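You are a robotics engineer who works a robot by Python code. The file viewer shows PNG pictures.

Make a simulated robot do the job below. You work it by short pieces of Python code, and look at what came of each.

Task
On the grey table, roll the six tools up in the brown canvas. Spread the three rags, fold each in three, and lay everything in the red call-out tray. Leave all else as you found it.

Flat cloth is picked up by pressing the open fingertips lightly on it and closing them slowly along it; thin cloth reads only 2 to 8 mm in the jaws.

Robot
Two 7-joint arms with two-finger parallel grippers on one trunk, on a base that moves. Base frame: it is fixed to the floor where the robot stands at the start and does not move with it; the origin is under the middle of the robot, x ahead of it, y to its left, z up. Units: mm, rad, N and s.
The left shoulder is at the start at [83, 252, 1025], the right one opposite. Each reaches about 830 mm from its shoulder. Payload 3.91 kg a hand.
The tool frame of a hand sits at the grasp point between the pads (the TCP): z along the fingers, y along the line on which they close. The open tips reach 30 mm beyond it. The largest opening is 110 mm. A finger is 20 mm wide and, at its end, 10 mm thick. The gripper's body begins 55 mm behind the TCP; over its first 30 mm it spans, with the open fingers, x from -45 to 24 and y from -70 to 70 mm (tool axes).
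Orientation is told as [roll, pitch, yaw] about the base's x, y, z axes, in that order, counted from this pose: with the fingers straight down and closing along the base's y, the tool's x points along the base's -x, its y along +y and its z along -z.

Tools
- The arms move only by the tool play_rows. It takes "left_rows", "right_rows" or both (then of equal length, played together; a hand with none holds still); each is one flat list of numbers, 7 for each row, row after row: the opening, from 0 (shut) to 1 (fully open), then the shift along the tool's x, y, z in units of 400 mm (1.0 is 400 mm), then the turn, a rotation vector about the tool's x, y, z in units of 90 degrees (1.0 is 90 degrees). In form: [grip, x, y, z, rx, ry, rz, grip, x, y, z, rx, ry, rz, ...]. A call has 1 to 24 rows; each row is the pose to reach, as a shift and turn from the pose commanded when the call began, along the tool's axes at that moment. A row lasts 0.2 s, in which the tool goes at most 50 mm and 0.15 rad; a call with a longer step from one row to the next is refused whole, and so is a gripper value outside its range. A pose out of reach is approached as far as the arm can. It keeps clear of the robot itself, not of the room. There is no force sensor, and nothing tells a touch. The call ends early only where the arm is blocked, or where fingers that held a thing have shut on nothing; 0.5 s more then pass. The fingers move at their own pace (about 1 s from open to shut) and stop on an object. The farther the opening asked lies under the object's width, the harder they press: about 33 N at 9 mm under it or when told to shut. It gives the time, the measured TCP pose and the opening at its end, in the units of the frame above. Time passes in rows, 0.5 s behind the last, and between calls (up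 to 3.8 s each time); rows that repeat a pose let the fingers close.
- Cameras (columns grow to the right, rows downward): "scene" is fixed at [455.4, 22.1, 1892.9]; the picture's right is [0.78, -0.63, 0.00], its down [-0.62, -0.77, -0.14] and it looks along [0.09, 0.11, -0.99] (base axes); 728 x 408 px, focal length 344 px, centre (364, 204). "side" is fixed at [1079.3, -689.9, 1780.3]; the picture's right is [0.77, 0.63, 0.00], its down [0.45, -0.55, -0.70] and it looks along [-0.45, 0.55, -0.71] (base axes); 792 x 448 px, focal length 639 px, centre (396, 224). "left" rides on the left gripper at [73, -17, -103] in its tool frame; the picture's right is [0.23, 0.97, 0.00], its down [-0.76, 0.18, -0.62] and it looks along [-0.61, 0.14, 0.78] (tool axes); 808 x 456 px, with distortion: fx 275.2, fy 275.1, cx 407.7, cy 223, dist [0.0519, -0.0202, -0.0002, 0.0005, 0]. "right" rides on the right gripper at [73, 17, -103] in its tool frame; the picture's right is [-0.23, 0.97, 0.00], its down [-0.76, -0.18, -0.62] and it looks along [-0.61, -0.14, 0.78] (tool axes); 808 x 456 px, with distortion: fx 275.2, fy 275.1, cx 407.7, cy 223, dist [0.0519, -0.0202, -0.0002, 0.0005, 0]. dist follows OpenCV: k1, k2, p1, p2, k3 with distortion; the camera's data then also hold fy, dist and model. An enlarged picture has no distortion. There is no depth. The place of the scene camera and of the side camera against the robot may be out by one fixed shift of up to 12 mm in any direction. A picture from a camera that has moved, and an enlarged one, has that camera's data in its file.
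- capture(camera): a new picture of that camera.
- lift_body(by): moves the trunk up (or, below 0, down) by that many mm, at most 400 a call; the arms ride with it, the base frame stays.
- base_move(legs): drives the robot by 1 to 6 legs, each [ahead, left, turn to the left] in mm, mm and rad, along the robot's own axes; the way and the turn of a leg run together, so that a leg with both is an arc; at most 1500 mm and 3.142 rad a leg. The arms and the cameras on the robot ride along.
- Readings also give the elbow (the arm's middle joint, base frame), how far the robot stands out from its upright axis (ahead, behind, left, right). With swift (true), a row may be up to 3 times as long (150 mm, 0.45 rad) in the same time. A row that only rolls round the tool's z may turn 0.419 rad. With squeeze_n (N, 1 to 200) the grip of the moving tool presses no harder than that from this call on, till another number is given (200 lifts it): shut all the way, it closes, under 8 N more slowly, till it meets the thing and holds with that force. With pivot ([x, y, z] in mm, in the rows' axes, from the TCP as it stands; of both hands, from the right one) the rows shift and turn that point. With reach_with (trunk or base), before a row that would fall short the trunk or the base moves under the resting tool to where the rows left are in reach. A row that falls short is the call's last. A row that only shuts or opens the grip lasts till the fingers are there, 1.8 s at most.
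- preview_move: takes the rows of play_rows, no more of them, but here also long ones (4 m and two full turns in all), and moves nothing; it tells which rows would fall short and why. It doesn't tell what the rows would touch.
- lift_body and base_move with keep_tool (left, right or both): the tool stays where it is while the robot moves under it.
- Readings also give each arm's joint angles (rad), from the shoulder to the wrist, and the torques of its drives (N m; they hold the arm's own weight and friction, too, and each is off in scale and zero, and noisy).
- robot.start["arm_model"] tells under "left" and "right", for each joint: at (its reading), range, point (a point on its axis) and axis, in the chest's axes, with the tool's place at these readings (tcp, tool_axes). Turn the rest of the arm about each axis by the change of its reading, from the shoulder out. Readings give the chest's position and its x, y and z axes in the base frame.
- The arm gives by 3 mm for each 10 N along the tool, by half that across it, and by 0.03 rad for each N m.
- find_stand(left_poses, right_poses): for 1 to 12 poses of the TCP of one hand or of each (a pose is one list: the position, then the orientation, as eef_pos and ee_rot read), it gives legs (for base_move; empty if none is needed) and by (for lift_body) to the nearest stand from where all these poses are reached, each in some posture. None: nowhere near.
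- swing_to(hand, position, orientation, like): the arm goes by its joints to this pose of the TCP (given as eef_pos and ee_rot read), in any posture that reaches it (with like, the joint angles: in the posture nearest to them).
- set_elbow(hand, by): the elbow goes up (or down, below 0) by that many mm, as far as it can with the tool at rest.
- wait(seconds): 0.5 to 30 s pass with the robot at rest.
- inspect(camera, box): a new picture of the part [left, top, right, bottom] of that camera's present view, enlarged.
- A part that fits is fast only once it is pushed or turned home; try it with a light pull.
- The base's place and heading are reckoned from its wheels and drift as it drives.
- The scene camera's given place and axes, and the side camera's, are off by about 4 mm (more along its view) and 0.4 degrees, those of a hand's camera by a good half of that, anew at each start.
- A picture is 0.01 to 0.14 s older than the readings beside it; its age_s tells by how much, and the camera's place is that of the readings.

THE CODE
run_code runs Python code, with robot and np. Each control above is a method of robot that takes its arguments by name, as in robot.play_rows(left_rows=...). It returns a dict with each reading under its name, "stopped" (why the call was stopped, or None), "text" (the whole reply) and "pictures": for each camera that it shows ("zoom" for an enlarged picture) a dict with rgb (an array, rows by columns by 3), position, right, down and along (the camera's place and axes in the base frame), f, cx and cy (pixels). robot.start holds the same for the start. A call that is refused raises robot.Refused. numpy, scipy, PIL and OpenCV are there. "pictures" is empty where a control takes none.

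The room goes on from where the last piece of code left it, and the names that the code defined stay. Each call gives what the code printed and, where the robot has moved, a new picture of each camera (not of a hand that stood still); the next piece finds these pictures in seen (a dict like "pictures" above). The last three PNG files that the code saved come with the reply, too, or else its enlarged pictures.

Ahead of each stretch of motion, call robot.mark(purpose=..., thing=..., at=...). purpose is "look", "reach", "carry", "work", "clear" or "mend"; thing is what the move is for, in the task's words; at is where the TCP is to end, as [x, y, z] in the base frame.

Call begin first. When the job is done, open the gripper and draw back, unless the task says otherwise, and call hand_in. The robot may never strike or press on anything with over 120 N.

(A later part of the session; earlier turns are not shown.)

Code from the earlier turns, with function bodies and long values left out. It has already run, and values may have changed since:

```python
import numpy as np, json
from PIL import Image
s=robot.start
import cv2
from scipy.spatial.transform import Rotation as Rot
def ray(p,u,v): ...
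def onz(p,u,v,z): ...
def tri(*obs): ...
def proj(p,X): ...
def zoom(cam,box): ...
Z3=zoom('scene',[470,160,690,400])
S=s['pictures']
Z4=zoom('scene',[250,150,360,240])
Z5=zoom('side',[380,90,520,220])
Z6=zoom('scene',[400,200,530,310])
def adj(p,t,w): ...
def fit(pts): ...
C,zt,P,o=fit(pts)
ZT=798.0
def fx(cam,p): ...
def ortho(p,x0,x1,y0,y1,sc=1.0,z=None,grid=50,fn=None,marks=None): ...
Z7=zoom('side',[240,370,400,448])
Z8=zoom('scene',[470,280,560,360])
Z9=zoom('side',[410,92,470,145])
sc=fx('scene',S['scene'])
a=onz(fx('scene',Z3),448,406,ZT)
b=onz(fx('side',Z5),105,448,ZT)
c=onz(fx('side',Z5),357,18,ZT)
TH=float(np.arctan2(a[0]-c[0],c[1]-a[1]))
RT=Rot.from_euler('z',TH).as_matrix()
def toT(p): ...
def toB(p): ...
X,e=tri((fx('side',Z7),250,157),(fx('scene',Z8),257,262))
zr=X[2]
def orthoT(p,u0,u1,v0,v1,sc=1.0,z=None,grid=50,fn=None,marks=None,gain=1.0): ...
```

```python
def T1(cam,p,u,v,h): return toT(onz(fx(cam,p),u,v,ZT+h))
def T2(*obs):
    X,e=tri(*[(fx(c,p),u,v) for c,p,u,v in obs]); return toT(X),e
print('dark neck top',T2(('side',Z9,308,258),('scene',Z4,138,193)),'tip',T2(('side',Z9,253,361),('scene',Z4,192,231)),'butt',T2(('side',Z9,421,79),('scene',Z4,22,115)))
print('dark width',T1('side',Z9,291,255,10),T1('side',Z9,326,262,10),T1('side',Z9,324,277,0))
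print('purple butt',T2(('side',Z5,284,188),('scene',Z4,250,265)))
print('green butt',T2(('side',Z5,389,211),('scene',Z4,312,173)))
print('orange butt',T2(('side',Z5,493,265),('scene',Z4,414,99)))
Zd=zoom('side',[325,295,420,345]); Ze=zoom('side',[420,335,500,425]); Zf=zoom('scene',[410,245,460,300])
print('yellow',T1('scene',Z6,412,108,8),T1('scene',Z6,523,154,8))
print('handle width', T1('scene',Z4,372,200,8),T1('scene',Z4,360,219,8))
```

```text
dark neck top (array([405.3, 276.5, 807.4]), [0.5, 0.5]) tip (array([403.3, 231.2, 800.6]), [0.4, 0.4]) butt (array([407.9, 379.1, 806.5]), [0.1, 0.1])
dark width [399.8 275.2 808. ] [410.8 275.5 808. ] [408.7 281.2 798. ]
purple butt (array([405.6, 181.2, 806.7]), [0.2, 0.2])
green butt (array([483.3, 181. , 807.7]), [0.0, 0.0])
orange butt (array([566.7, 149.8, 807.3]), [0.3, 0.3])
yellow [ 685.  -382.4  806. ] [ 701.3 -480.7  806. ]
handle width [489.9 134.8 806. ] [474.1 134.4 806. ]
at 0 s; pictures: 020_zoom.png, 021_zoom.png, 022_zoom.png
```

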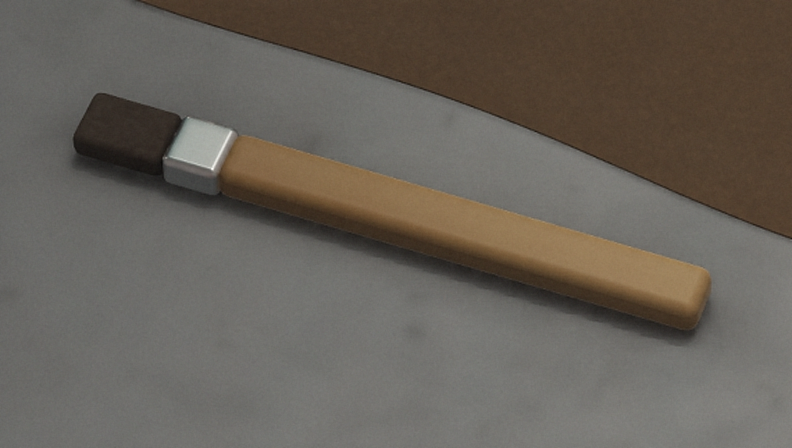

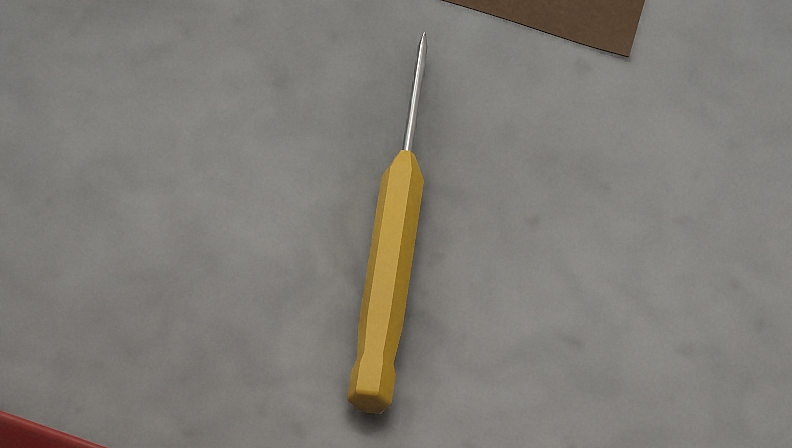

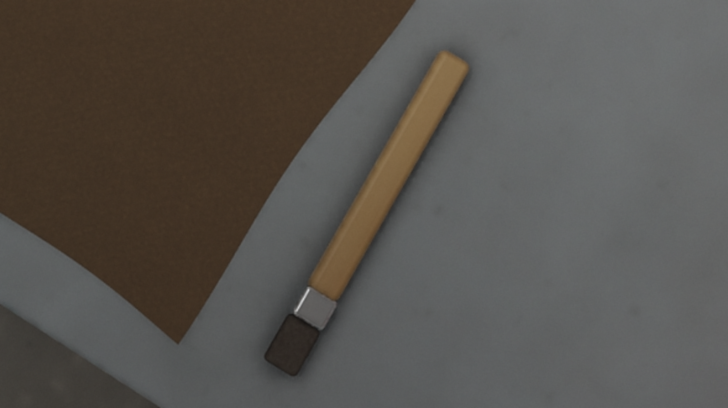

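```python
print('brush',T2(('side',Zd,700,296),('scene',Zf,455,58)),T2(('side',Zd,86,118),('scene',Zf,280,367)), T2(('side',Zd,203,143),('scene',Zf,316,308)))
print('yellow',T2(('side',Ze,407,151),('scene',Z6,412,108)),T2(('side',Ze,370,402),('scene',Z6,523,154)))
AM=s['arm_model']
R0=np.diag([-1.,1.,-1.])
def fk(h,q):
    m=AM[h]; Rm=np.eye(3); t=np.zeros(3); pts=[];axs=[]
    for i in range(7):
        a=np.array(m['axis'][i]);a=a/np.linalg.norm(a);p=np.array(m['point'][i])
        pts.append(Rm@p+t);axs.append(Rm@a)
        Ri=Rot.from_rotvec(a*(q[i]-m['at'][i])).as_matrix()
        t=Rm@(p-Ri@p)+t; Rm=Rm@Ri
    return Rm@np.array(m['tcp'])+t, Rm@np.array(m['tool_axes']).T, np.array(pts), np.array(axs)
def ik(h,p,R,q0,it=60,qn=None):
    q=np.array(q0,float); rg=np.array(AM[h]['range']); mid=rg.mean(1); half=(rg[:,1]-rg[:,0])/2
    for k in range(it):
        x,Rm,pts,axs=fk(h,q)
        e=np.r_[(p-x)/300,Rot.from_matrix(R@Rm.T).as_rotvec()]
        J=np.vstack([np.cross(axs,x-pts).T/300,axs.T])
        Jp=J.T@np.linalg.inv(J@J.T+1e-4*np.eye(6))
        g=-((q-mid)/half)**7*0.15
        if qn is not None: g=g+0.05*(qn-q)
        dq=Jp@e+(np.eye(7)-Jp@J)@g*(k<it-8)
        n=np.abs(dq).max()
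        if n>0.3: dq*=0.3/n
        q=np.clip(q+dq,rg[:,0]+.02,rg[:,1]-.02)
    x,Rm,pts,axs=fk(h,q)
    return q,np.linalg.norm(p-x),np.linalg.norm(Rot.from_matrix(R@Rm.T).as_rotvec()),pts
CP=np.array(s['chest position']); CA=np.array(s['chest axes']).T
# orientation in the table frame: yaw (deg) about z, then tilt (deg) about v ; tilt>0: body leans away from the robot
def ori(yaw=0,tilt=0,side=0):
    return Rot.from_euler('x',side,degrees=True).as_matrix()@Rot.from_euler('y',tilt,degrees=True).as_matrix()@Rot.from_euler('z',yaw,degrees=True).as_matrix()@R0
def reach(h,p,R,stand,q0=None,cp=None,ca=None):
    cp=CP if cp is None else cp; ca=CA if ca is None else ca
    Rs=Rot.from_euler('z',stand[2] if len(stand)>2 else 0).as_matrix()
    pr=Rs.T@(np.array(p,float)-[stand[0],stand[1],0]); Rr=Rs.T@R
    q,ep,er,pts=ik(h,ca.T@(pr-cp),ca.T@Rr,AM[h]['at'] if q0 is None else q0)
    el=Rs@(ca@pts[3]+cp)+[stand[0],stand[1],0]
    return q,ep,er,el
np.set_printoptions(precision=2,suppress=True,linewidth=160)
for stand in [(60,-185),(120,-185)]:
  print(stand)
  for h,yaw,v in(('left',90,-145),('left',-90,-145),('right',-90,-205)):
    q=None
    for u,tilt in[(610,0),(610,25),(580,-30),(560,-80),(480,25),(450,-30),(430,-80),(735,0),(735,25)]:
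        q,ep,er,el=reach(h,[u,v,835],ori(yaw,tilt),stand,q); print(h,yaw,u,tilt,q,round(ep,1),round(er,3),el.round())
```

```text
brush (array([ 569.7, -338.8,  804.2]), [0.2, 0.2]) (array([ 421.9, -341.6,  804.6]), [0.1, 0.1]) (array([ 450.6, -341.1,  807.9]), [0.2, 0.2])
yellow (array([ 684.3, -382.1,  807.7]), [0.2, 0.2]) (array([ 700.2, -479.7,  809.4]), [0.3, 0.3])
(60, -185)
left 90 610 0 [-0.89  2.55  1.46  1.58  1.65 -1.48  2.82] 134.9 0.282 [ 434.  229. 1045.]
left 90 610 25 [-0.93  2.55  1.45  1.25  2.02 -1.7   2.61] 180.0 0.381 [ 435.  229. 1032.]
left 90 580 -30 [-1.13  2.55  1.71  2.01  0.91 -1.71  2.98] 109.0 0.144 [432. 229. 982.]
left 90 560 -80 [-1.13  2.55  1.43  2.27 -0.27 -1.99  2.98] 171.2 0.423 [430. 229. 974.]
left 90 480 25 [-0.88  2.55  1.41  1.75  2.06 -1.52  2.91] 91.4 0.247 [ 434.  229. 1046.]
left 90 450 -30 [-1.13  2.55  1.77  2.4   0.94 -1.99  2.98] 125.6 0.292 [432. 230. 984.]
left 90 430 -80 [-1.13  2.55  1.28  2.49 -0.54 -1.99  2.98] 183.0 0.417 [429. 230. 970.]
left 90 735 0 [-0.92  2.55  1.47  1.1   1.65 -1.51  2.51] 248.8 0.439 [ 435.  229. 1036.]
left 90 735 25 [-0.96  2.55  1.45  0.75  1.97 -1.82  2.33] 317.3 0.588 [ 435.  229. 1025.]
left -90 610 0 [-0.9   2.55  1.47  1.58  1.64 -1.49 -0.32] 134.9 0.281 [ 434.  229. 1043.]
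left -90 610 25 [-0.94  2.55  1.47  1.25  2.   -1.71 -0.53] 180.2 0.38 [ 435.  229. 1030.]
left -90 580 -30 [-0.92  2.55  1.44  2.01  1.04 -1.49  0.11] 98.3 0.211 [ 435.  229. 1035.]
left -90 560 -80 [-1.13  2.55  1.23  2.25 -0.18 -1.96  0.27] 139.2 0.289 [429. 230. 969.]
left -90 480 25 [-0.92  2.55  1.46  1.75  2.03 -1.55 -0.21] 91.4 0.241 [ 435.  229. 1036.]
left -90 450 -30 [-0.95  2.55  1.45  2.4   1.05 -1.74  0.51] 100.5 0.284 [ 435.  229. 1029.]
left -90 430 -80 [-1.13  2.55  1.23  2.49 -0.46 -1.99 -0.01] 165.0 0.294 [429. 230. 969.]
left -90 735 0 [-0.93  2.55  1.48  1.1   1.65 -1.51 -0.63] 248.8 0.438 [ 435.  229. 1036.]
left -90 735 25 [-0.96  2.55  1.45  0.75  1.96 -1.82 -0.81] 317.3 0.588 [ 435.  229. 1025.]
right -90 610 0 [-0.9   2.55  1.48  1.56 -1.5   1.49 -0.29] 156.8 0.324 [ 435. -599. 1042.]
right -90 610 25 [-0.94  2.55  1.46  1.25 -1.12  1.69 -0.5 ] 198.3 0.417 [ 435. -599. 1031.]
right -90 580 -30 [-0.94  2.55  1.46  1.99 -2.11  1.52  0.13] 124.7 0.265 [ 435. -599. 1032.]
right -90 560 -80 [-1.01  2.55  1.04  2.28 -2.84  1.99  0.64] 206.8 0.547 [ 432. -602.  998.]
right -90 480 25 [-0.93  2.55  1.47  1.73 -1.11  1.55 -0.18] 111.3 0.289 [ 435. -599. 1034.]
right -90 450 -30 [-0.95  2.55  1.46  2.38 -2.08  1.76  0.54] 125.7 0.35 [ 435. -599. 1028.]
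right -90 430 -80 [-1.13  2.55  0.97  2.49 -2.84  1.99  0.99] 205.8 0.678 [ 426. -603.  962.]
right -90 735 0 [-0.92  2.55  1.47  1.11 -1.49  1.51 -0.59] 267.1 0.472 [ 435. -599. 1036.]
right -90 735 25 [-0.95  2.55  1.44  0.76 -1.15  1.8  -0.77] 330.9 0.614 [ 435. -599. 1026.]
(120, -185)
left 90 610 0 [-0.86  2.55  1.44  1.79  1.65 -1.46  2.98] 100.5 0.228 [ 494.  229. 1052.]
left 90 610 25 [-0.92  2.55  1.44  1.49  2.04 -1.62  2.75] 131.6 0.307 [ 495.  229. 1037.]
left 90 580 -30 [-1.13  2.55  1.77  2.2   0.9  -1.88  2.98] 117.4 0.194 [492. 230. 984.]
left 90 560 -80 [-1.13  2.55  1.36  2.41 -0.37 -1.99  2.98] 165.0 0.375 [490. 230. 972.]
left 90 480 25 [-0.8   2.55  1.33  1.96  2.09 -1.37  2.98] 71.6 0.184 [ 492.  230. 1067.]
left 90 450 -30 [-1.13  2.55  1.74  2.49  1.   -1.99  2.98] 132.0 0.37 [492. 229. 983.]
left 90 430 -80 [-1.13  2.55  1.35  2.12 -2.26 -1.99  1.09] 269.5 2.423 [490. 230. 972.]
left 90 735 0 [-0.31  2.55  0.25  1.52 -2.84 -0.68  1.93] 238.6 1.181 [ 442.  248. 1173.]
left 90 735 25 [-0.5   2.55  0.32  1.13 -2.84 -1.27  1.9 ] 264.5 1.097 [ 466.  246. 1126.]
left -90 610 0 [-0.88  2.55  1.46  1.79  1.64 -1.48 -0.15] 100.4 0.234 [ 494.  229. 1048.]
left -90 610 25 [-0.94  2.55  1.47  1.49  2.02 -1.64 -0.38] 131.8 0.304 [ 495.  229. 1032.]
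left -90 580 -30 [-0.92  2.55  1.44  2.2   1.03 -1.59  0.28] 91.1 0.22 [ 495.  229. 1035.]
left -90 560 -80 [-1.13  2.55  1.21  2.38 -0.25 -1.99  0.23] 133.5 0.187 [489. 231. 968.]
left -90 480 25 [-0.91  2.55  1.45  1.95  2.02 -1.47 -0.05] 70.3 0.212 [ 495.  229. 1038.]
left -90 450 -30 [-0.96  2.55  1.45  2.49  1.1  -1.87  0.76] 132.2 0.468 [ 495.  229. 1025.]
left -90 430 -80 [-1.13  2.55  1.33  2.49 -0.91 -1.99 -0.67] 259.1 0.891 [490. 230. 971.]
left -90 735 0 [-0.91  2.55  1.48  1.33  1.64 -1.5  -0.49] 187.4 0.354 [ 495.  229. 1039.]
left -90 735 25 [-0.95  2.55  1.46  0.99  1.98 -1.77 -0.68] 246.0 0.48 [ 495.  229. 1028.]
right -90 610 0 [-0.89  2.55  1.47  1.77 -1.51  1.48 -0.12] 122.9 0.281 [ 494. -599. 1045.]
right -90 610 25 [-0.93  2.55  1.46  1.47 -1.12  1.63 -0.36] 151.1 0.347 [ 495. -599. 1033.]
right -90 580 -30 [-0.94  2.55  1.46  2.18 -2.11  1.62  0.3 ] 117.2 0.279 [ 495. -599. 1031.]
right -90 560 -80 [-1.08  2.55  1.02  2.41 -2.84  1.99  0.76] 197.8 0.561 [ 489. -603.  978.]
right -90 480 25 [-0.92  2.55  1.47  1.93 -1.12  1.47 -0.02] 90.0 0.263 [ 495. -599. 1036.]
right -90 450 -30 [-0.96  2.55  1.45  2.49 -2.02  1.88  0.81] 152.1 0.52 [ 495. -599. 1026.]
right -90 430 -80 [-1.13  2.55  1.02  2.27 -1.21  1.99  2.98] 287.0 2.381 [ 486. -603.  963.]
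right -90 735 0 [-0.91  2.55  1.48  1.33 -1.5   1.5  -0.45] 207.8 0.392 [ 495. -599. 1039.]
right -90 735 25 [-0.95  2.55  1.45  1.   -1.14  1.75 -0.65] 262.1 0.512 [ 495. -599. 1029.]
at 0 s; pictures: none, as the robot has not moved
```

```python
def rotv(a,t):
    K=np.array([[0,-a[2],a[1]],[a[2],0,-a[0]],[-a[1],a[0],0]]); return np.eye(3)+np.sin(t)*K+(1-np.cos(t))*K@K
_M={h:(np.array([np.array(a)/np.linalg.norm(a) for a in AM[h]['axis']]),np.array(AM[h]['point']),np.array(AM[h]['at']),np.array(AM[h]['tcp']),Rot.from_matrix(np.array(AM[h]['tool_axes']).T).as_matrix()) for h in('left','right')}
def fk(h,q):
    A,Pn,at,tcp,TA=_M[h]; Rm=np.eye(3); t=np.zeros(3); pts=[];axs=[]
    for i in range(7):
        pts.append(Rm@Pn[i]+t);axs.append(Rm@A[i]); Ri=rotv(A[i],q[i]-at[i]); t=Rm@(Pn[i]-Ri@Pn[i])+t; Rm=Rm@Ri
    return Rm@tcp+t, Rm@TA, np.array(pts), np.array(axs)
def ik(h,p,R,q0,it=80,qn=None):
    q=np.array(q0,float); rg=np.array(AM[h]['range']); mid=rg.mean(1); half=(rg[:,1]-rg[:,0])/2
    for k in range(it):
        x,Rm,pts,axs=fk(h,q)
        e=np.r_[(p-x)/300,Rot.from_matrix(R@Rm.T).as_rotvec()]
        J=np.vstack([np.cross(axs,x-pts).T/300,axs.T])
        n=np.linalg.svd(J)[2][-1]
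        g=-((q-mid)/half)**7/half*0.1
        dq=J.T@np.linalg.solve(J@J.T+1e-3*np.eye(6),e)+n*np.clip(n@g,-.05,.05)*(k<it-8)
        m=np.abs(dq).max()
        if m>0.15: dq*=0.15/m
        q=q+dq
    x,Rm,pts,axs=fk(h,q)
    return q,np.linalg.norm(p-x),np.linalg.norm(Rot.from_matrix(R@Rm.T).as_rotvec()),pts
def margin(h,q):
    rg=np.array(AM[h]['range']); m=np.minimum(q-rg[:,0],rg[:,1]-q); return round(float(m.min()),2),int(m.argmin())+1
print(fk('left',AM['left']['at'])[0], CA.T@(np.array(s['left_eef_pos'])-CP))
for stand in [(60,-185),(120,-185)]:
  print(stand)
  for h,yaw,v in(('left',90,-145),('left',-90,-145),('right',-90,-205)):
    q=None
    for u,tilt in[(610,0),(610,25),(580,-30),(560,-80),(480,25),(450,-30),(430,-80),(735,0),(735,25)]:
        q,ep,er,el=reach(h,[u,v,835],ori(yaw,tilt),stand,None); print(h,yaw,u,tilt,q,round(ep,1),round(er,3),el.round(),margin(h,q))
```

```text
[277.5 348.3 164.6] [277.58 348.1  164.52]
(60, -185)
left 90 610 0 [-0.88  2.87  1.45  1.48  1.66 -1.48  2.77] 0.0 0.0 [ 470.  129. 1050.] (-0.3, 2)
left 90 610 25 [-0.95  3.02  1.47  1.02  1.98 -1.76  2.49] 0.0 0.0 [ 477.   77. 1028.] (-0.46, 2)
left 90 580 -30 [-0.97  2.76  1.49  1.97  1.02 -1.52  3.2 ] 0.0 0.0 [ 463.  162. 1023.] (-0.2, 7)
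left 90 560 -80 [-1.37  2.79  1.38  2.18 -0.3  -1.86  3.24] 0.0 0.0 [438. 155. 895.] (-0.24, 7)
left 90 480 25 [-0.87  2.82  1.39  1.7   2.08 -1.52  2.88] 0.0 0.0 [ 466.  145. 1053.] (-0.25, 2)
left 90 450 -30 [-1.07  2.82  1.56  2.36  0.99 -1.83  3.53] 0.0 0.0 [466. 143. 991.] (-0.53, 7)
left 90 430 -80 [-1.59  2.92  1.29  2.42 -0.64 -2.23  3.02] 0.0 0.0 [407. 113. 826.] (-0.44, 1)
left 90 735 0 [-0.96  3.2   1.53  0.6   1.62 -1.56  2.23] 0.0 0.0 [ 473.   19. 1028.] (-0.63, 2)
left 90 735 25 [-0.88  3.35  0.82  0.28  2.54 -1.8   2.  ] 54.5 0.069 [ 464.  -24. 1032.] (-0.79, 2)
left -90 610 0 [-0.89  2.86  1.46  1.48  1.65 -1.49 -0.37] 0.0 0.0 [ 470.  129. 1048.] (-0.3, 2)
left -90 610 25 [-0.96  3.02  1.48  1.02  1.98 -1.77 -0.65] 0.0 0.0 [ 477.   77. 1027.] (-0.46, 2)
left -90 580 -30 [-0.9   2.77  1.41  1.97  1.06 -1.46  0.1 ] 0.0 0.0 [ 463.  160. 1045.] (-0.21, 2)
left -90 560 -80 [-1.24  2.82  1.26  2.18 -0.2  -1.89  0.23] 0.0 0.0 [453. 146. 931.] (-0.25, 2)
left -90 480 25 [-0.9   2.81  1.43  1.7   2.05 -1.55 -0.24] 0.0 0.0 [ 467.  147. 1043.] (-0.25, 2)
left -90 450 -30 [-0.9   2.84  1.42  2.36  1.07 -1.68  0.49] 0.0 0.0 [ 469.  138. 1045.] (-0.27, 2)
left -90 430 -80 [-1.46  2.96  1.2   2.42 -0.49 -2.31  0.04] 0.0 0.0 [431.  99. 860.] (-0.39, 2)
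left -90 735 0 [-0.96  3.2   1.53  0.6   1.61 -1.56 -0.91] 0.0 0.0 [ 473.   19. 1028.] (-0.63, 2)
left -90 735 25 [-0.94  3.3   1.27  0.32  2.08 -1.81 -1.08] 50.0 0.081 [ 467.  -13. 1027.] (-0.73, 2)
right -90 610 0 [-0.9   2.92  1.47  1.44 -1.49  1.5  -0.36] 0.0 0.0 [ 473. -481. 1045.] (-0.35, 2)
right -90 610 25 [-0.96  3.08  1.48  0.96 -1.17  1.77 -0.64] 0.0 0.0 [ 477. -427. 1026.] (-0.52, 2)
right -90 580 -30 [-0.86  2.84  1.38  1.93 -2.06  1.43  0.13] 0.0 0.0 [ 468. -508. 1055.] (-0.27, 2)
right -90 560 -80 [-1.14  2.92  1.18  2.13 -3.23  1.92  0.35] 0.0 0.0 [ 467. -485.  959.] (-0.36, 5)
right -90 480 25 [-0.91  2.87  1.44  1.65 -1.09  1.55 -0.23] 0.0 0.0 [ 471. -498. 1041.] (-0.3, 2)
right -90 450 -30 [-0.91  2.9   1.43  2.31 -2.07  1.69  0.5 ] 0.0 0.0 [ 473. -487. 1042.] (-0.34, 2)
right -90 430 -80 [-1.35  3.07  1.15  2.37 -3.45  2.36  0.2 ] 0.0 0.0 [ 448. -434.  890.] (-0.59, 5)
right -90 735 0 [-0.96  3.29  1.53  0.48 -1.53  1.56 -0.95] 0.0 0.0 [ 468. -359. 1027.] (-0.72, 2)
right -90 735 25 [-0.93  3.42  0.82  0.17 -0.62  1.82 -1.15] 55.7 0.082 [ 458. -325. 1019.] (-0.85, 2)
(120, -185)
left 90 610 0 [-0.85  2.8   1.42  1.74  1.67 -1.44  2.96] 0.0 0.0 [ 525.  149. 1061.] (-0.24, 2)
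left 90 610 25 [-0.91  2.9   1.43  1.38  2.04 -1.65  2.69] 0.0 0.0 [ 533.  118. 1040.] (-0.33, 2)
left 90 580 -30 [-1.01  2.77  1.52  2.16  0.99 -1.66  3.35] 0.0 0.0 [ 523.  161. 1011.] (-0.35, 7)
left 90 560 -80 [-1.44  2.83  1.34  2.31 -0.41 -2.04  3.18] 0.0 0.0 [490. 141. 870.] (-0.29, 1)
left 90 480 25 [-0.82  2.79  1.36  1.92  2.09 -1.4   3.03] 0.0 0.0 [ 522.  156. 1066.] (-0.22, 2)
left 90 450 -30 [-1.14  2.93  1.57  2.49  1.01 -2.    3.73] 0.0 0.0 [530. 108. 970.] (-0.72, 7)
left 90 430 -80 [-1.76  3.01  1.23  2.48 -0.93 -2.34  2.81] 0.0 0.0 [431.  84. 781.] (-0.61, 1)
left 90 735 0 [-0.92  2.98  1.49  1.13  1.64 -1.52  2.54] 0.0 0.0 [ 536.   90. 1038.] (-0.42, 2)
left 90 735 25 [-0.99  3.43  1.46  0.08  1.84 -1.94  1.98] 5.3 0.007 [ 513.  -58. 1015.] (-0.87, 2)
left -90 610 0 [-0.86  2.8   1.44  1.74  1.65 -1.46 -0.18] 0.0 0.0 [ 525.  150. 1056.] (-0.24, 2)
left -90 610 25 [-0.93  2.9   1.45  1.38  2.03 -1.66 -0.44] 0.0 0.0 [ 533.  119. 1036.] (-0.33, 2)
left -90 580 -30 [-0.89  2.78  1.41  2.17  1.05 -1.55  0.27] 0.0 0.0 [ 524.  158. 1047.] (-0.21, 2)
left -90 560 -80 [-1.34  2.86  1.26  2.31 -0.31 -2.08  0.16] 0.0 0.0 [505. 132. 899.] (-0.29, 2)
left -90 480 25 [-0.89  2.77  1.43  1.92  2.04 -1.46 -0.08] 0.0 0.0 [ 523.  159. 1047.] (-0.21, 2)
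left -90 450 -30 [-0.93  2.94  1.44  2.49  1.1  -1.81  0.7 ] 0.0 0.0 [ 535.  103. 1036.] (-0.38, 2)
left -90 430 -80 [-1.32  3.23  0.99  2.48 -0.19 -2.64  0.41] 0.0 0.0 [507.  12. 898.] (-0.67, 2)
left -90 735 0 [-0.93  2.98  1.49  1.13  1.64 -1.52 -0.6 ] 0.0 0.0 [ 536.   91. 1037.] (-0.42, 2)
left -90 735 25 [-0.99  3.42  1.49  0.11  1.81 -1.94 -1.15] 5.0 0.006 [ 514.  -54. 1016.] (-0.86, 2)
right -90 610 0 [-0.87  2.86  1.45  1.7  -1.49  1.47 -0.17] 0.0 0.0 [ 529. -501. 1054.] (-0.29, 2)
right -90 610 25 [-0.94  2.95  1.46  1.33 -1.12  1.66 -0.43] 0.0 0.0 [ 535. -470. 1034.] (-0.39, 2)
right -90 580 -30 [ 0.25  3.79  0.47  2.12  0.35 -0.01 -1.14] 0.0 0.0 [ 316. -225. 1257.] (-1.23, 2)
right -90 560 -80 [-1.21  2.97  1.17  2.26 -3.29  2.12  0.32] 0.0 0.0 [ 523. -466.  934.] (-0.43, 5)
right -90 480 25 [-0.9   2.83  1.44  1.88 -1.1   1.46 -0.06] 0.0 0.0 [ 528. -510. 1045.] (-0.27, 2)
right -90 450 -30 [-0.94  3.01  1.45  2.44 -2.03  1.82  0.7 ] 0.0 0.0 [ 537. -453. 1032.] (-0.44, 2)
right -90 430 -80 [-1.51  3.17  1.11  2.42 -3.71  2.54  0.  ] 0.0 0.0 [ 481. -400.  843.] (-0.85, 5)
right -90 735 0 [-0.93  3.04  1.5   1.08 -1.51  1.53 -0.6 ] 0.0 0.0 [ 537. -441. 1036.] (-0.47, 2)
right -90 735 25 [-0.96  3.4   1.23  0.23 -1.02  1.88 -1.07] 10.6 0.014 [ 517. -324. 1020.] (-0.84, 2)
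at 0 s; pictures: none, as the robot has not moved
```

```python
QL=np.array([2.0,0.5,-1.5,1.5,1.65,-1.48,0.]); QR=np.array([2.0,0.5,-1.5,1.5,-1.5,1.48,0.]); QR2=np.array([2.0,0.5,-1.5,1.5,1.65,-1.48,0.])
for stand in [(90,-185)]:
  print(stand)
  for h,yaw,v,q0 in(('left',90,-145,QL),('left',-90,-145,QL),('right',-90,-205,QR),('right',-90,-205,QR2),('right',90,-205,QR2)):
    for u,tilt in[(610,0),(610,25),(580,-30),(560,-80),(480,25),(450,-30),(430,-80),(735,0),(735,25)]:
        q,ep,er,el=reach(h,[u,v,835],ori(yaw,tilt),stand,q0); print(h,yaw,u,tilt,q,round(ep,1),round(er,3),el.round(),margin(h,q))
def rpy2R(r): return Rot.from_euler('xyz',r).as_matrix()@R0
def R2rpy(R): return Rot.from_matrix(R@R0.T).as_euler('xyz')
def rel(p0,Ra,p,R,g): return [g]+list(Ra.T@(p-p0)/400)+list(Rot.from_matrix(Ra.T@R).as_rotvec()/(np.pi/2))
pl=np.array(s['left_eef_pos']);Rl=rpy2R(s['left_ee_rot'])
print(robot.preview_move(left_rows=rel(pl,Rl,np.array([530,40,850.]),ori(-90,0),1))['text'])
pr=np.array(s['right_eef_pos']);Rr=rpy2R(s['right_ee_rot'])
print(robot.preview_move(right_rows=rel(pr,Rr,np.array([530,-20,850.]),ori(-90,0),1))['text'])
```

```text
(90, -185)
left 90 610 0 [ 2.21  0.32 -1.62  1.62  1.6  -1.53  2.87] 0.0 0.0 [ 498.  142. 1036.] (0.13, 7)
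left 90 610 25 [ 2.25  0.18 -1.76  1.22  2.07 -1.67  2.58] 0.0 0.0 [ 505.   99. 1045.] (0.34, 6)
left 90 580 -30 [ 1.78  0.34 -1.26  2.07  0.77 -1.88  3.03] 0.0 0.0 [475. 150. 910.] (-0.03, 7)
left 90 560 -80 [ 0.8   0.13 -0.96  2.25 -0.85 -1.35  2.4 ] 0.0 0.0 [256.  87. 702.] (0.26, 4)
left 90 480 25 [ 2.33  0.34 -1.81  1.81  2.12 -1.43  2.94] 0.0 0.0 [ 493.  150. 1071.] (0.07, 7)
left 90 450 -30 [ 1.7   0.23 -1.33  2.43  0.78 -2.19  3.38] 0.0 0.0 [470. 116. 881.] (-0.37, 7)
left 90 430 -80 [ 0.54  0.17 -1.25  2.45 -1.23 -1.45  2.39] 0.0 0.0 [163.  96. 692.] (0.06, 4)
left 90 735 0 [ 2.18  0.08 -1.6   0.91  1.6  -1.56  2.41] 0.0 0.0 [ 507.   63. 1029.] (0.45, 6)
left 90 735 25 [ 2.16 -0.25 -1.6   0.14  1.77 -1.92  2.  ] 28.1 0.037 [ 488.  -44. 1019.] (0.09, 6)
left -90 610 0 [ 2.22  0.32 -1.63  1.62  1.61 -1.52 -0.27] 0.0 0.0 [ 498.  142. 1038.] (0.48, 6)
left -90 610 25 [ 2.21  0.19 -1.69  1.22  2.01 -1.71 -0.54] 0.0 0.0 [ 505.  101. 1033.] (0.3, 6)
left -90 580 -30 [ 2.25  0.37 -1.73  2.07  1.05 -1.5   0.18] 0.0 0.0 [ 493.  160. 1045.] (0.44, 4)
left -90 560 -80 [ 2.07  0.22 -2.06  2.25 -0.04 -2.02  0.46] 0.0 0.0 [500. 114. 977.] (-0.01, 6)
left -90 480 25 [ 2.16  0.36 -1.61  1.81  1.98 -1.58 -0.12] 0.0 0.0 [ 495.  156. 1021.] (0.43, 6)
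left -90 450 -30 [ 2.38  0.23 -1.82  2.43  1.13 -1.6   0.66] 0.0 0.0 [ 498.  115. 1086.] (0.09, 4)
left -90 430 -80 [ 2.49 -0.48 -2.33  2.45  0.88 -2.2   1.51] 0.0 0.0 [ 450. -107. 1094.] (-0.19, 6)
left -90 735 0 [ 2.18  0.08 -1.6   0.91  1.6  -1.56 -0.73] 0.0 0.0 [ 507.   63. 1029.] (0.45, 6)
left -90 735 25 [ 2.15 -0.17 -1.54  0.31  1.74 -1.9  -1.06] 28.1 0.041 [ 496.  -19. 1019.] (0.1, 6)
right -90 610 0 [ 2.23  0.26 -1.64  1.57 -1.52  1.51 -0.26] 0.0 0.0 [ 502. -493. 1041.] (0.49, 6)
right -90 610 25 [ 2.22  0.13 -1.72  1.17 -1.09  1.69 -0.54] 0.0 0.0 [ 506. -451. 1038.] (0.32, 6)
right -90 580 -30 [ 2.28  0.3  -1.76  2.03 -2.06  1.48  0.21] 0.0 0.0 [ 498. -508. 1055.] (0.49, 4)
right -90 560 -80 [ 2.48 -0.15 -2.36  2.2  -2.68  1.9   1.04] 0.0 0.0 [ 490. -368. 1103.] (0.1, 6)
right -90 480 25 [ 2.18  0.3  -1.63  1.77 -1.14  1.56 -0.12] 0.0 0.0 [ 500. -507. 1026.] (0.45, 6)
right -90 450 -30 [ 2.39  0.16 -1.82  2.37 -1.99  1.59  0.68] 0.0 0.0 [ 499. -462. 1091.] (0.14, 4)
right -90 430 -80 [ 2.49 -0.5  -2.29  2.4  -2.25  2.18  1.46] 0.0 0.0 [ 446. -257. 1095.] (-0.17, 6)
right -90 735 0 [ 2.19  0.01 -1.62  0.85 -1.53  1.55 -0.74] 0.0 0.0 [ 506. -412. 1030.] (0.42, 2)
right -90 735 25 [ 2.15 -0.2  -1.54  0.3  -1.39  1.89 -1.03] 33.7 0.046 [ 493. -341. 1019.] (0.11, 6)
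right -90 610 0 [ 2.21  0.26 -1.62  1.57  1.61 -1.53  2.88] 0.0 0.0 [ 502. -494. 1036.] (0.12, 7)
right -90 610 25 [ 2.24  0.13 -1.75  1.17  2.07 -1.67  2.59] 0.0 0.0 [ 506. -450. 1043.] (0.34, 6)
right -90 580 -30 [ 1.78  0.28 -1.27  2.03  0.75 -1.89  3.04] 0.0 0.0 [ 479. -500.  908.] (-0.04, 7)
right -90 560 -80 [ 0.82  0.09 -1.    2.2  -0.88 -1.37  2.41] 0.0 0.0 [ 262. -441.  703.] (0.31, 4)
right -90 480 25 [ 2.33  0.28 -1.81  1.77  2.13 -1.42  2.95] 0.0 0.0 [ 498. -500. 1071.] (0.05, 7)
right -90 450 -30 [ 1.69  0.17 -1.34  2.37  0.76 -2.2   3.38] 0.0 0.0 [ 472. -464.  878.] (-0.37, 7)
right -90 430 -80 [ 0.56  0.12 -1.27  2.4  -1.25 -1.46  2.39] 0.0 0.0 [ 169. -447.  691.] (0.11, 4)
right -90 735 0 [ 2.18  0.01 -1.6   0.85  1.6  -1.56  2.4 ] 0.0 0.0 [ 506. -412. 1028.] (0.42, 2)
right -90 735 25 [ 2.16 -0.28 -1.6   0.13  1.78 -1.91  2.02] 33.8 0.043 [ 484. -315. 1020.] (0.09, 4)
right 90 610 0 [ 2.22  0.26 -1.63  1.57  1.61 -1.52 -0.26] 0.0 0.0 [ 502. -494. 1038.] (0.48, 6)
right 90 610 25 [ 2.2   0.13 -1.68  1.17  2.01 -1.71 -0.53] 0.0 0.0 [ 507. -452. 1032.] (0.3, 6)
right 90 580 -30 [ 2.25  0.31 -1.73  2.03  1.06 -1.51  0.2 ] 0.0 0.0 [ 498. -510. 1047.] (0.48, 4)
right 90 560 -80 [ 2.12  0.13 -2.09  2.2   0.05 -2.03  0.54] 0.0 0.0 [ 505. -453.  995.] (-0.02, 6)
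right 90 480 25 [ 2.16  0.3  -1.61  1.77  1.98 -1.58 -0.11] 0.0 0.0 [ 499. -507. 1020.] (0.43, 6)
right 90 450 -30 [ 2.38  0.17 -1.81  2.38  1.15 -1.6   0.67] 0.0 0.0 [ 500. -463. 1088.] (0.14, 4)
right 90 430 -80 [ 2.48 -0.49 -2.29  2.4   0.88 -2.19  1.45] 0.0 0.0 [ 448. -260. 1092.] (-0.19, 6)
right 90 735 0 [ 2.18  0.02 -1.6   0.85  1.59 -1.56 -0.74] 0.0 0.0 [ 506. -412. 1028.] (0.42, 2)
right 90 735 25 [ 2.15 -0.2  -1.54  0.3   1.75 -1.9  -1.03] 33.5 0.046 [ 493. -341. 1019.] (0.11, 6)
left hand would fall short: row 1 (row 1: joint 2 at its end (1 is at the shoulder); short by 104.0 mm and 0.419 rad; another posture of the arm reaches the last pose; with reach_with the robot looks for a place from which the rows are in reach)
right hand would fall short: row 1 (row 1: joint 2 at its end (1 is at the shoulder); short by 127.0 mm and 0.489 rad; another posture of the arm reaches the last pose; with reach_with the robot looks for a place from which the rows are in reach)
at 0 s; pictures: scene, side
```

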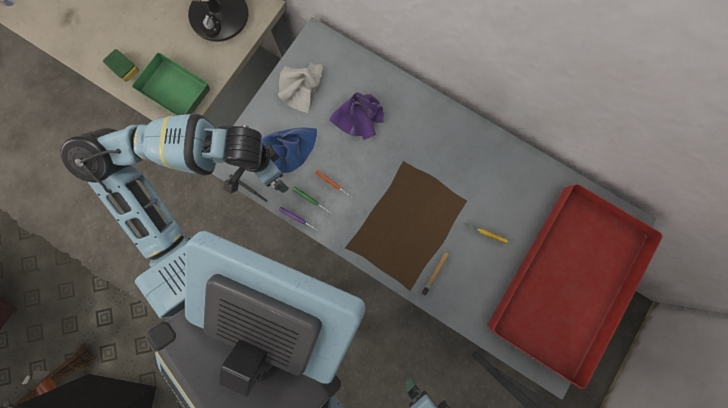

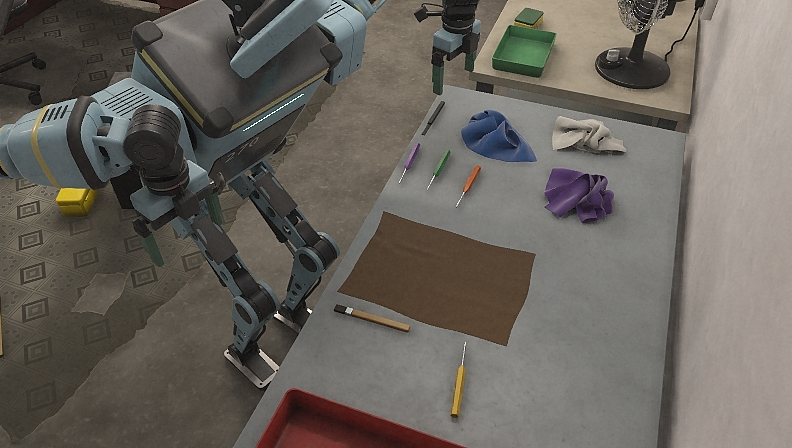

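```python
from scipy.spatial.transform import Slerp
HS=('left','right')
ST={'last':s,'odo':np.zeros(3),'off':{'left':np.zeros(3),'right':np.zeros(3)}}   # odo: told = Rz(a)*world+[x,y]
CMD={h:[np.array(s[h+'_eef_pos']),rpy2R(s[h+'_ee_rot']),110.] for h in HS}
def Rz(a): return Rot.from_euler('z',a).as_matrix()
def T2told(h,p,R=None):
    o=ST['odo'];M=Rz(o[2])@RT; q=M@(np.array(p,float)+ST['off'][h])+[o[0],o[1],0]
    return q if R is None else (q,M@R)
def told2T(h,p,R=None):
    o=ST['odo'];M=Rz(o[2])@RT; q=M.T@(np.array(p,float)-[o[0],o[1],0])-ST['off'][h]
    return q if R is None else (q,M.T@R)
def cur(h): 
    p,R=told2T(h,CMD[h][0],CMD[h][1]); return p,R,CMD[h][2]
def meas(h,r=None):
    r=r or ST['last']; return told2T(h,r[h+'_eef_pos'],rpy2R(r[h+'_ee_rot']))
def sync(r,hs=HS):
    ST['last']=r
    for h in hs: CMD[h][0]=np.array(r[h+'_eef_pos']);CMD[h][1]=rpy2R(r[h+'_ee_rot'])
def report(r=None,hs=HS):
    r=r or ST['last']
    if r['stopped']: print('STOPPED',r['stopped'])
    for h in hs:
        p,R=meas(h,r); c=cur(h); q=np.array(r[h+'_joint angles'])
        print(f"t={r['clock']} {h} at",p.round(1),'err',(p-c[0]).round(1),'rot %.3f'%np.linalg.norm(Rot.from_matrix(R@c[1].T).as_rotvec()),'grip',r[h+'_gripper_width'],'q',q.round(2),margin(h,q),'elb',told2T(h,r[h+'_elbow']).round())
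def tip(p,R): return np.array(p,float)-30*R[:,2]     # TCP for a given place of the fingertips' middle
def W(p=None,R=None,g=None,v=230,t=0,stop=False): return dict(p=p,R=R,g=g,v=v,t=t,stop=stop)
DT=0.02
def track(h,wps,durs=None):
    p,R,g=cur(h); K=[(p,R,g)]; D=[]
    for w in wps:
        p2=p if w['p'] is None else np.array(w['p'],float); R2=R if w['R'] is None else w['R']; g2=g if w['g'] is None else w['g']
        an=np.linalg.norm(Rot.from_matrix(R2@R.T).as_rotvec())
        D.append(max(np.linalg.norm(p2-p)/w['v'],an/0.71,w['t'],DT)); K.append((p2,R2,g2)); p,R,g=p2,R2,g2
    return K,D
def sample(K,D,stops,sm=0.3):
    out=[];i0=0
    for i in range(len(D)):
        if stops[i] or i==len(D)-1:
            k=K[i0:i+2];T=np.r_[0,np.cumsum(D[i0:i+1])]
            moving=any(np.linalg.norm(a[0]-k[0][0])>.01 or np.abs(a[1]-k[0][1]).max()>1e-4 for a in k)
            tot=np.ceil((T[-1]+sm)/0.2-1e-6)*0.2; T=T*(tot-sm)/T[-1]
            sl=Slerp(T,Rot.from_matrix([a[1] for a in k]));Pp=np.array([a[0] for a in k]);G=np.array([a[2] for a in k])
            for t in np.arange(0.2,tot+1e-6,0.2):
                ts=np.clip(t-np.linspace(0,sm,9),0,T[-1])
                out.append((np.array([np.interp(ts,T,Pp[:,j]).mean() for j in range(3)]),sl(ts).mean().as_matrix(),float(np.interp(min(t,T[-1]),T,G))))
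            i0=i+1
    return out
def plan(left=None,right=None,sm=0.3,together=True):
    w={'left':left,'right':right}; hs=[h for h in HS if w[h]]; tr={h:track(h,w[h]) for h in hs}
    if len(hs)==2 and together and len(left)==len(right):
        D=np.maximum(tr['left'][1],tr['right'][1]); st=[a['stop'] or b['stop'] for a,b in zip(left,right)]
        out={h:sample(tr[h][0],D,st,sm) for h in hs}
    else: out={h:sample(*tr[h],[a['stop'] for a in w[h]],sm) for h in hs}
    n=max(len(o) for o in out.values())
    for h in hs: out[h]+= [out[h][-1]]*(n-len(out[h]))
    for h in hs:   # no opening steps under 3.5 mm
        g=cur(h)[2]; G=[a[2] for a in out[h]]
        for i in range(n):
            end=(i==n-1) or abs(G[i+1]-G[i])<1e-6
            j=i
            while j<n-1 and abs(G[j+1]-G[j])>1e-6 and (G[j+1]-G[j])*(G[i]-g)>0: j+=1
            if end or (abs(G[i]-g)>=3.5 and (j==i or abs(G[j]-G[i])>=3.5)): g=G[i]
            out[h][i]=(out[h][i][0],out[h][i][1],g)
    return out
def rows_of(h,seq):
    r=[]
    for p,R,g in seq:
        q,Q=T2told(h,p,R); r+=rel(CMD[h][0],CMD[h][1],q,Q,float(np.clip(g/110,0,1)))
    return [float(x) for x in r]
def pv(pl):
    n=len(next(iter(pl.values()))); idx=np.unique(np.linspace(0,n-1,min(n,24)).round().astype(int))
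    t=robot.preview_move(**{h+'_rows':rows_of(h,[pl[h][i] for i in idx]) for h in pl})['text']; return t
def play(pl,quiet=False,**kw):
    n=len(next(iter(pl.values()))); k=int(np.ceil(n/24)); cuts=[0]
    while n-cuts[-1]>24:   # split where the hands move least
        lo=max(cuts[-1]+1,n-24*(k-len(cuts))); c=range(lo,cuts[-1]+25)
        cuts.append(min(c,key=lambda i:sum(np.linalg.norm(pl[h][i][0]-pl[h][i-1][0])+200*np.abs(pl[h][i][1]-pl[h][i-1][1]).max() for h in pl)))
    cuts.append(n)
    for a,b in zip(cuts[:-1],cuts[1:]):
        r=robot.play_rows(**{h+'_rows':rows_of(h,pl[h][a:b]) for h in pl},**kw); ST['last']=r
        if r['stopped'] or 'short' in r['text']:
            print(r['text']); sync(r,list(pl)); ST['bad']=True; return r
        for h in pl:
            p,R,g=pl[h][b-1]; q,Q=T2told(h,p,R); CMD[h]=[q,Q,g]
    ST['bad']=False
    if not quiet: report(r,list(pl))
    return r
def mark(purpose,thing,h,p): robot.mark(purpose=purpose,thing=thing,at=[float(x) for x in T2told(h,p)])
def go(purpose,thing,left=None,right=None,sm=0.3,together=True,main=None,**kw):
    pl=plan(left,right,sm,together); t=pv(pl)
    if 'short' in t: print('NOT PLAYED:',t); raise RuntimeError('preview')
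    h=main or next(iter(pl)); mark(purpose,thing,h,pl[h][-1][0]); r=play(pl,**kw)
    if ST['bad']: raise RuntimeError('stopped')
    return r
def hori(h,tilt=0,lean=0,yaw=None):
    sg=1 if h=='left' else -1
    return Rot.from_euler('y',tilt,degrees=True).as_matrix()@Rot.from_euler('x',-sg*lean,degrees=True).as_matrix()@Rz(np.radians(-90*sg if yaw is None else yaw))@R0
for stand in [(110,-185)]:
  for h,v,q0 in(('left',-150,QL),('right',-210,QR2)):
    for u,tilt,lean in[(620,0,0),(620,15,20),(600,35,20),(580,-65,20),(530,35,20),(500,-65,20),(735,10,0)]:
        q,ep,er,el=reach(h,[u,v,835],hori(h,tilt,lean),stand,q0); print(h,u,tilt,q,round(ep,1),round(er,3),el.round(),margin(h,q))
  print(reach('left',[406,320,835],hori('left'),stand,QL));print(reach('left',[564,100,900],hori('left'),stand,QL)); print(reach('right',[496,-340,900],hori('right',yaw=0),stand,QR2))
Zg=zoom('side',[400,0,520,110]); Zh=zoom('side',[100,150,240,280])
```

```text
left 620 0 [ 2.22  0.31 -1.63  1.65  1.61 -1.52 -0.24] 0.0 0.0 [ 518.  141. 1039.] (0.49, 6)
left 620 15 [ 2.03  0.43 -1.43  1.56  1.82 -1.44 -0.41] 0.0 0.0 [506. 178. 986.] (0.56, 6)
left 600 35 [ 2.    0.36 -1.44  1.37  2.1  -1.6  -0.44] 0.0 0.0 [511. 157. 975.] (0.4, 6)
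left 580 -65 [ 1.94  0.54 -1.8   2.38  0.01 -1.46  0.21] 0.0 0.0 [483. 214. 950.] (0.14, 4)
left 530 35 [ 1.95  0.47 -1.41  1.7   2.06 -1.51 -0.24] 0.0 0.0 [496. 191. 961.] (0.5, 6)
left 500 -65 [ 1.91  0.43 -1.91  2.57 -0.08 -1.77  0.28] 0.0 0.0 [494. 180. 935.] (-0.06, 4)
left 735 10 [ 2.19  0.01 -1.63  0.78  1.74 -1.67 -0.8 ] 0.0 0.0 [ 526.   42. 1029.] (0.34, 6)
right 620 0 [ 2.22  0.29 -1.63  1.63  1.61 -1.52 -0.23] 0.0 0.0 [ 520. -502. 1039.] (0.49, 6)
right 620 15 [ 2.03  0.4  -1.43  1.55  1.82 -1.44 -0.4 ] 0.0 0.0 [ 508. -539.  986.] (0.57, 6)
right 600 35 [ 2.    0.34 -1.44  1.36  2.09 -1.6  -0.43] 0.0 0.0 [ 513. -519.  975.] (0.41, 6)
right 580 -65 [ 1.95  0.51 -1.81  2.36  0.02 -1.48  0.23] 0.0 0.0 [ 489. -573.  952.] (0.15, 4)
right 530 35 [ 1.95  0.44 -1.41  1.69  2.05 -1.5  -0.23] 0.0 0.0 [ 499. -553.  960.] (0.51, 6)
right 500 -65 [ 1.93  0.39 -1.92  2.55 -0.05 -1.79  0.31] 0.0 0.0 [ 500. -536.  940.] (-0.03, 4)
right 735 10 [ 2.19 -0.02 -1.62  0.74  1.74 -1.67 -0.8 ] 0.0 0.0 [ 525. -400. 1028.] (0.34, 6)
(array([ 1.93,  1.93, -1.39,  2.25,  1.61, -1.48, -1.25]), np.float64(3.362902011246897e-13), np.float64(3.6570503629955475e-16), array([ 106.24,  388.7 , 1052.04]))
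(array([ 2.32,  1.07, -1.54,  2.07,  1.71, -1.68, -0.55]), np.float64(2.0544394338345684e-13), np.float64(2.2188031933327602e-16), array([ 378.06,  343.74, 1053.33]))
(array([ 2.36,  0.76, -1.54,  2.27,  1.77, -1.6 ,  1.52]), np.float64(4.3220627292571264e-13), np.float64(2.732007152379442e-16), array([ 449.76, -644.7 , 1074.56]))
at 0 s; pictures: 026_zoom.png, 027_zoom.png
```

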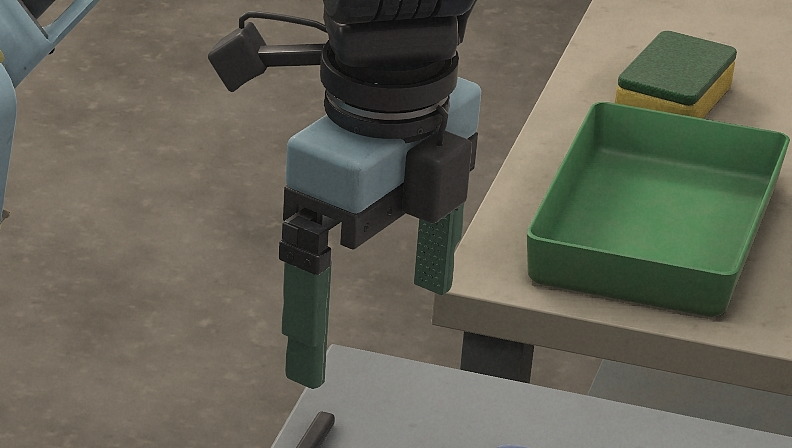

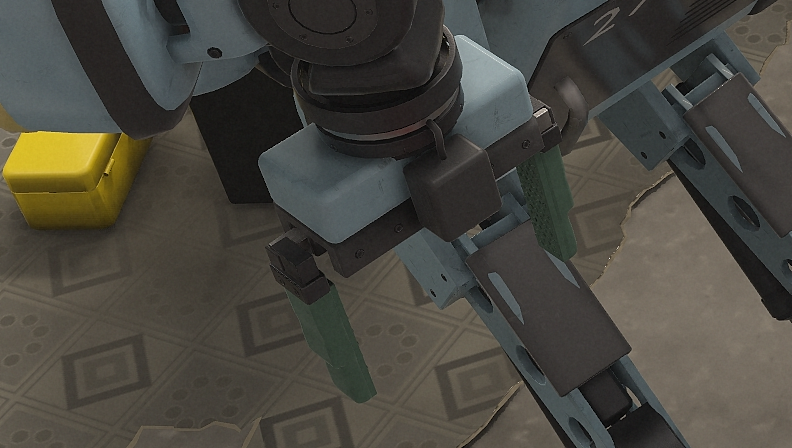

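```python
Rg=hori('left',yaw=-91.8)
r=go('reach','dark flat tool',left=[W(tip([406.3,320,ZT+110],Rg),Rg,50),W(tip([406.3,320,ZT+35],Rg),Rg,32,v=150)])
print(r['text'])
```

```text
t=3.5 left at [406.4 320.2 863. ] err [0.1 0.2 0. ] rot 0.007 grip 32.5 q [-0.3   1.23  1.15  2.46  1.61 -1.87 -0.68] (0.05, 4) elb [207. 537. 961.]
clock: 3.5
left_eef_pos: [281.6, 434.0, 863.0]
left_ee_rot: [-0.005, 0.002, -1.278]
left_gripper_width: 32.5
left_joint angles: [-0.302, 1.229, 1.148, 2.461, 1.609, -1.874, -0.677]
left_joint torques: [1.75, 8.74, 7.5, 0.27, 0.02, -0.31, -0.06]
left_elbow: [22.8, 575.2, 961.2]
right_eef_pos: [338.3, -341.1, 1029.7]
right_ee_rot: [-0.005, 0.003, 0.003]
right_gripper_width: 110.0
right_joint angles: [0.6, 2.033, 0.487, 2.239, -0.915, 1.63, -2.342]
right_joint torques: [5.55, 9.7, 6.05, -3.78, -0.01, -0.1, -0.08]
right_elbow: [109.9, -543.9, 1185.0]
left joints allow a turn about the tool's z of: [2.269, -3.665]
trunk travel left (down, up): [-285.0, 229.0]
robot x, y, heading: [0.1, -0.8, 0.001]
stands out: [420.0, 320.0, 650.0, 620.0]
chest position: [66.6, 0.1, 1035.4]
chest axes: [[0.8249, 0.0, -0.5652], [0.0, 1.0, 0.0], [0.5652, 0.0, 0.8249]]
at 4 s; pictures: scene, left, side
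```

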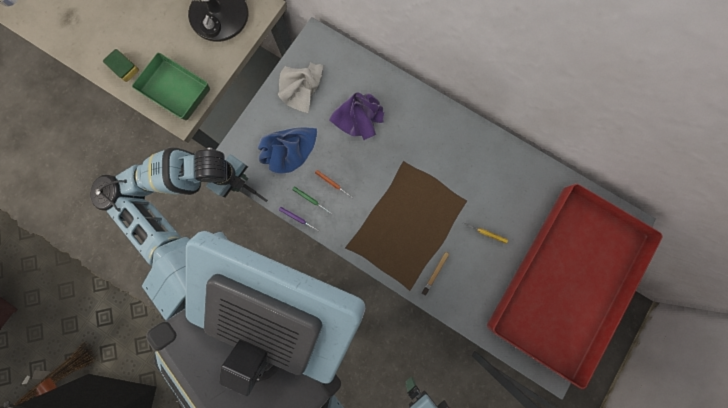

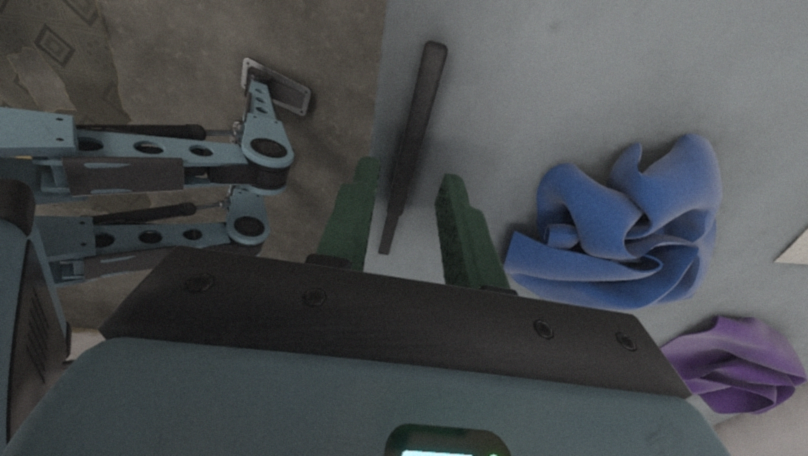

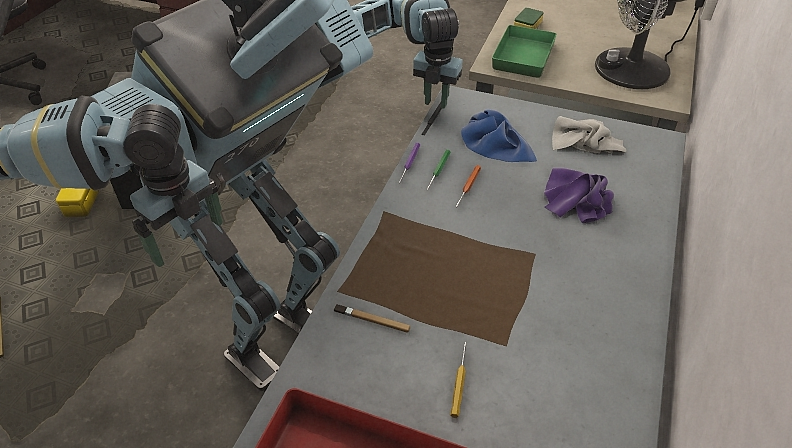

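```python
def fingers(h,r=None):
    r=r or ST['last']; p=np.array(r[h+'_eef_pos']);R=rpy2R(r[h+'_ee_rot']);g=r[h+'_gripper_width']/2
    return np.array([p+R@[x,sg*y,30] for sg in(-1,1) for y in(g,g+10) for x in(-10,10)])
def draw(p,X,fn=None,col=(255,0,0),im=None):
    im=p['rgb'].copy() if im is None else im
    for u,v in proj(p,X): cv2.drawMarker(im,(int(round(u)),int(round(v))),col,cv2.MARKER_CROSS,9,1)
    if fn: Image.fromarray(im).save(fn)
    return im
La=zoom('left',[300,30,540,270]); Sa=zoom('side',[405,70,475,140])
tp=toB(np.array([[405.3,276.5,807.4],[403.3,231.2,800.6],[407.9,379.1,806.5]]))
draw(La,tp,'a.png',(0,255,255),draw(La,fingers('left')))
draw(fx('side',Sa),tp,'b.png',(0,255,255),draw(fx('side',Sa),fingers('left')));
```

```text
at 4 s; pictures: a.png, b.png
```

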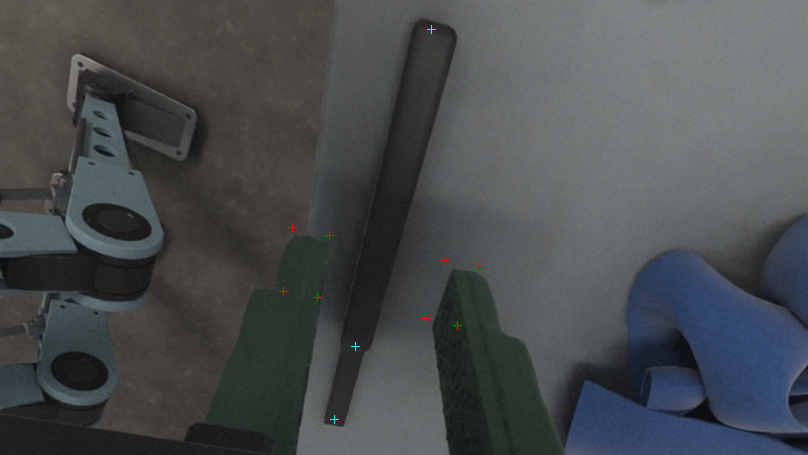

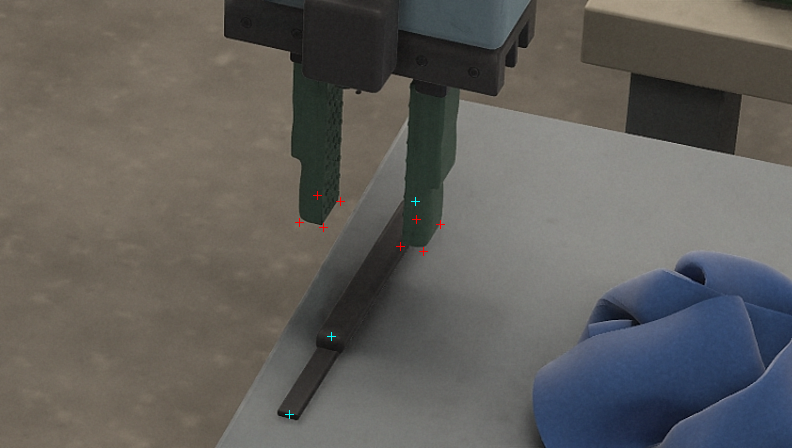

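```python
pg=tip([406.3,320,ZT+3],Rg)
go('reach','dark flat tool',left=[W(pg,v=90,stop=True),W(g=0,t=0.3)],squeeze_n=20)
print(ST['last']['left_gripper_width'])
assert 6<ST['last']['left_gripper_width']<16
go('carry','dark flat tool',left=[W(pg+[25,0,130])])
tgt=toB([95,-165,0]); th=TH-0.001
V=np.array([[np.sin(th),-(1-np.cos(th))],[1-np.cos(th),np.sin(th)]])/th
al=np.linalg.solve(V,tgt[:2]-[0.1,-0.8]); print(tgt,al)
mark('carry','dark flat tool','left',[645,-175,900])
r=robot.base_move(legs=[[float(al[0]),float(al[1]),th]]); sync(r); print(r['text'])
```

```text
t=5.9 left at [406.1 320.2 831. ] err [-0.2  0.2  0. ] rot 0.006 grip 11.0 q [-0.34  1.2   1.06  2.47  1.5  -1.8  -0.7 ] (0.05, 4) elb [197. 537. 956.]
11.0
t=7.4 left at [431.8 319.6 960.8] err [ 0.5 -0.4 -0.2] rot 0.007 grip 11.0 q [-0.36  1.43  1.48  2.29  1.87 -2.01 -0.62] (-0.0, 6) elb [ 256.  532. 1013.]
[ 143.08 -125.61    0.  ] [ 121.3  -147.07]
clock: 9.6
left_eef_pos: [287.7, 395.4, 961.0]
left_ee_rot: [-0.004, 0.002, -0.939]
left_gripper_width: 11.0
left_joint angles: [-0.356, 1.431, 1.478, 2.293, 1.871, -2.011, -0.623]
left_joint torques: [3.82, 8.65, 7.14, -1.3, 0.02, -0.37, 0.04]
left_elbow: [17.9, 454.2, 1013.0]
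right_eef_pos: [577.8, -332.3, 1029.6]
right_ee_rot: [-0.005, 0.004, 0.343]
right_gripper_width: 110.0
right_joint angles: [0.599, 2.033, 0.487, 2.241, -0.916, 1.628, -2.342]
right_joint torques: [6.01, 9.08, 6.08, -3.68, -0.01, -0.08, -0.07]
right_elbow: [429.0, -599.1, 1186.0]
trunk travel left (down, up): [-285.0, 229.0]
robot x, y, heading: [143.9, -122.7, 0.337]
stands out: [420.0, 320.0, 650.0, 620.0]
chest position: [208.2, -100.5, 1036.2]
chest axes: [[0.7786, 0.2738, -0.5647], [-0.3315, 0.9435, 0.0003], [0.5328, 0.1869, 0.8253]]
at 10 s; pictures: scene, right, left, side
```

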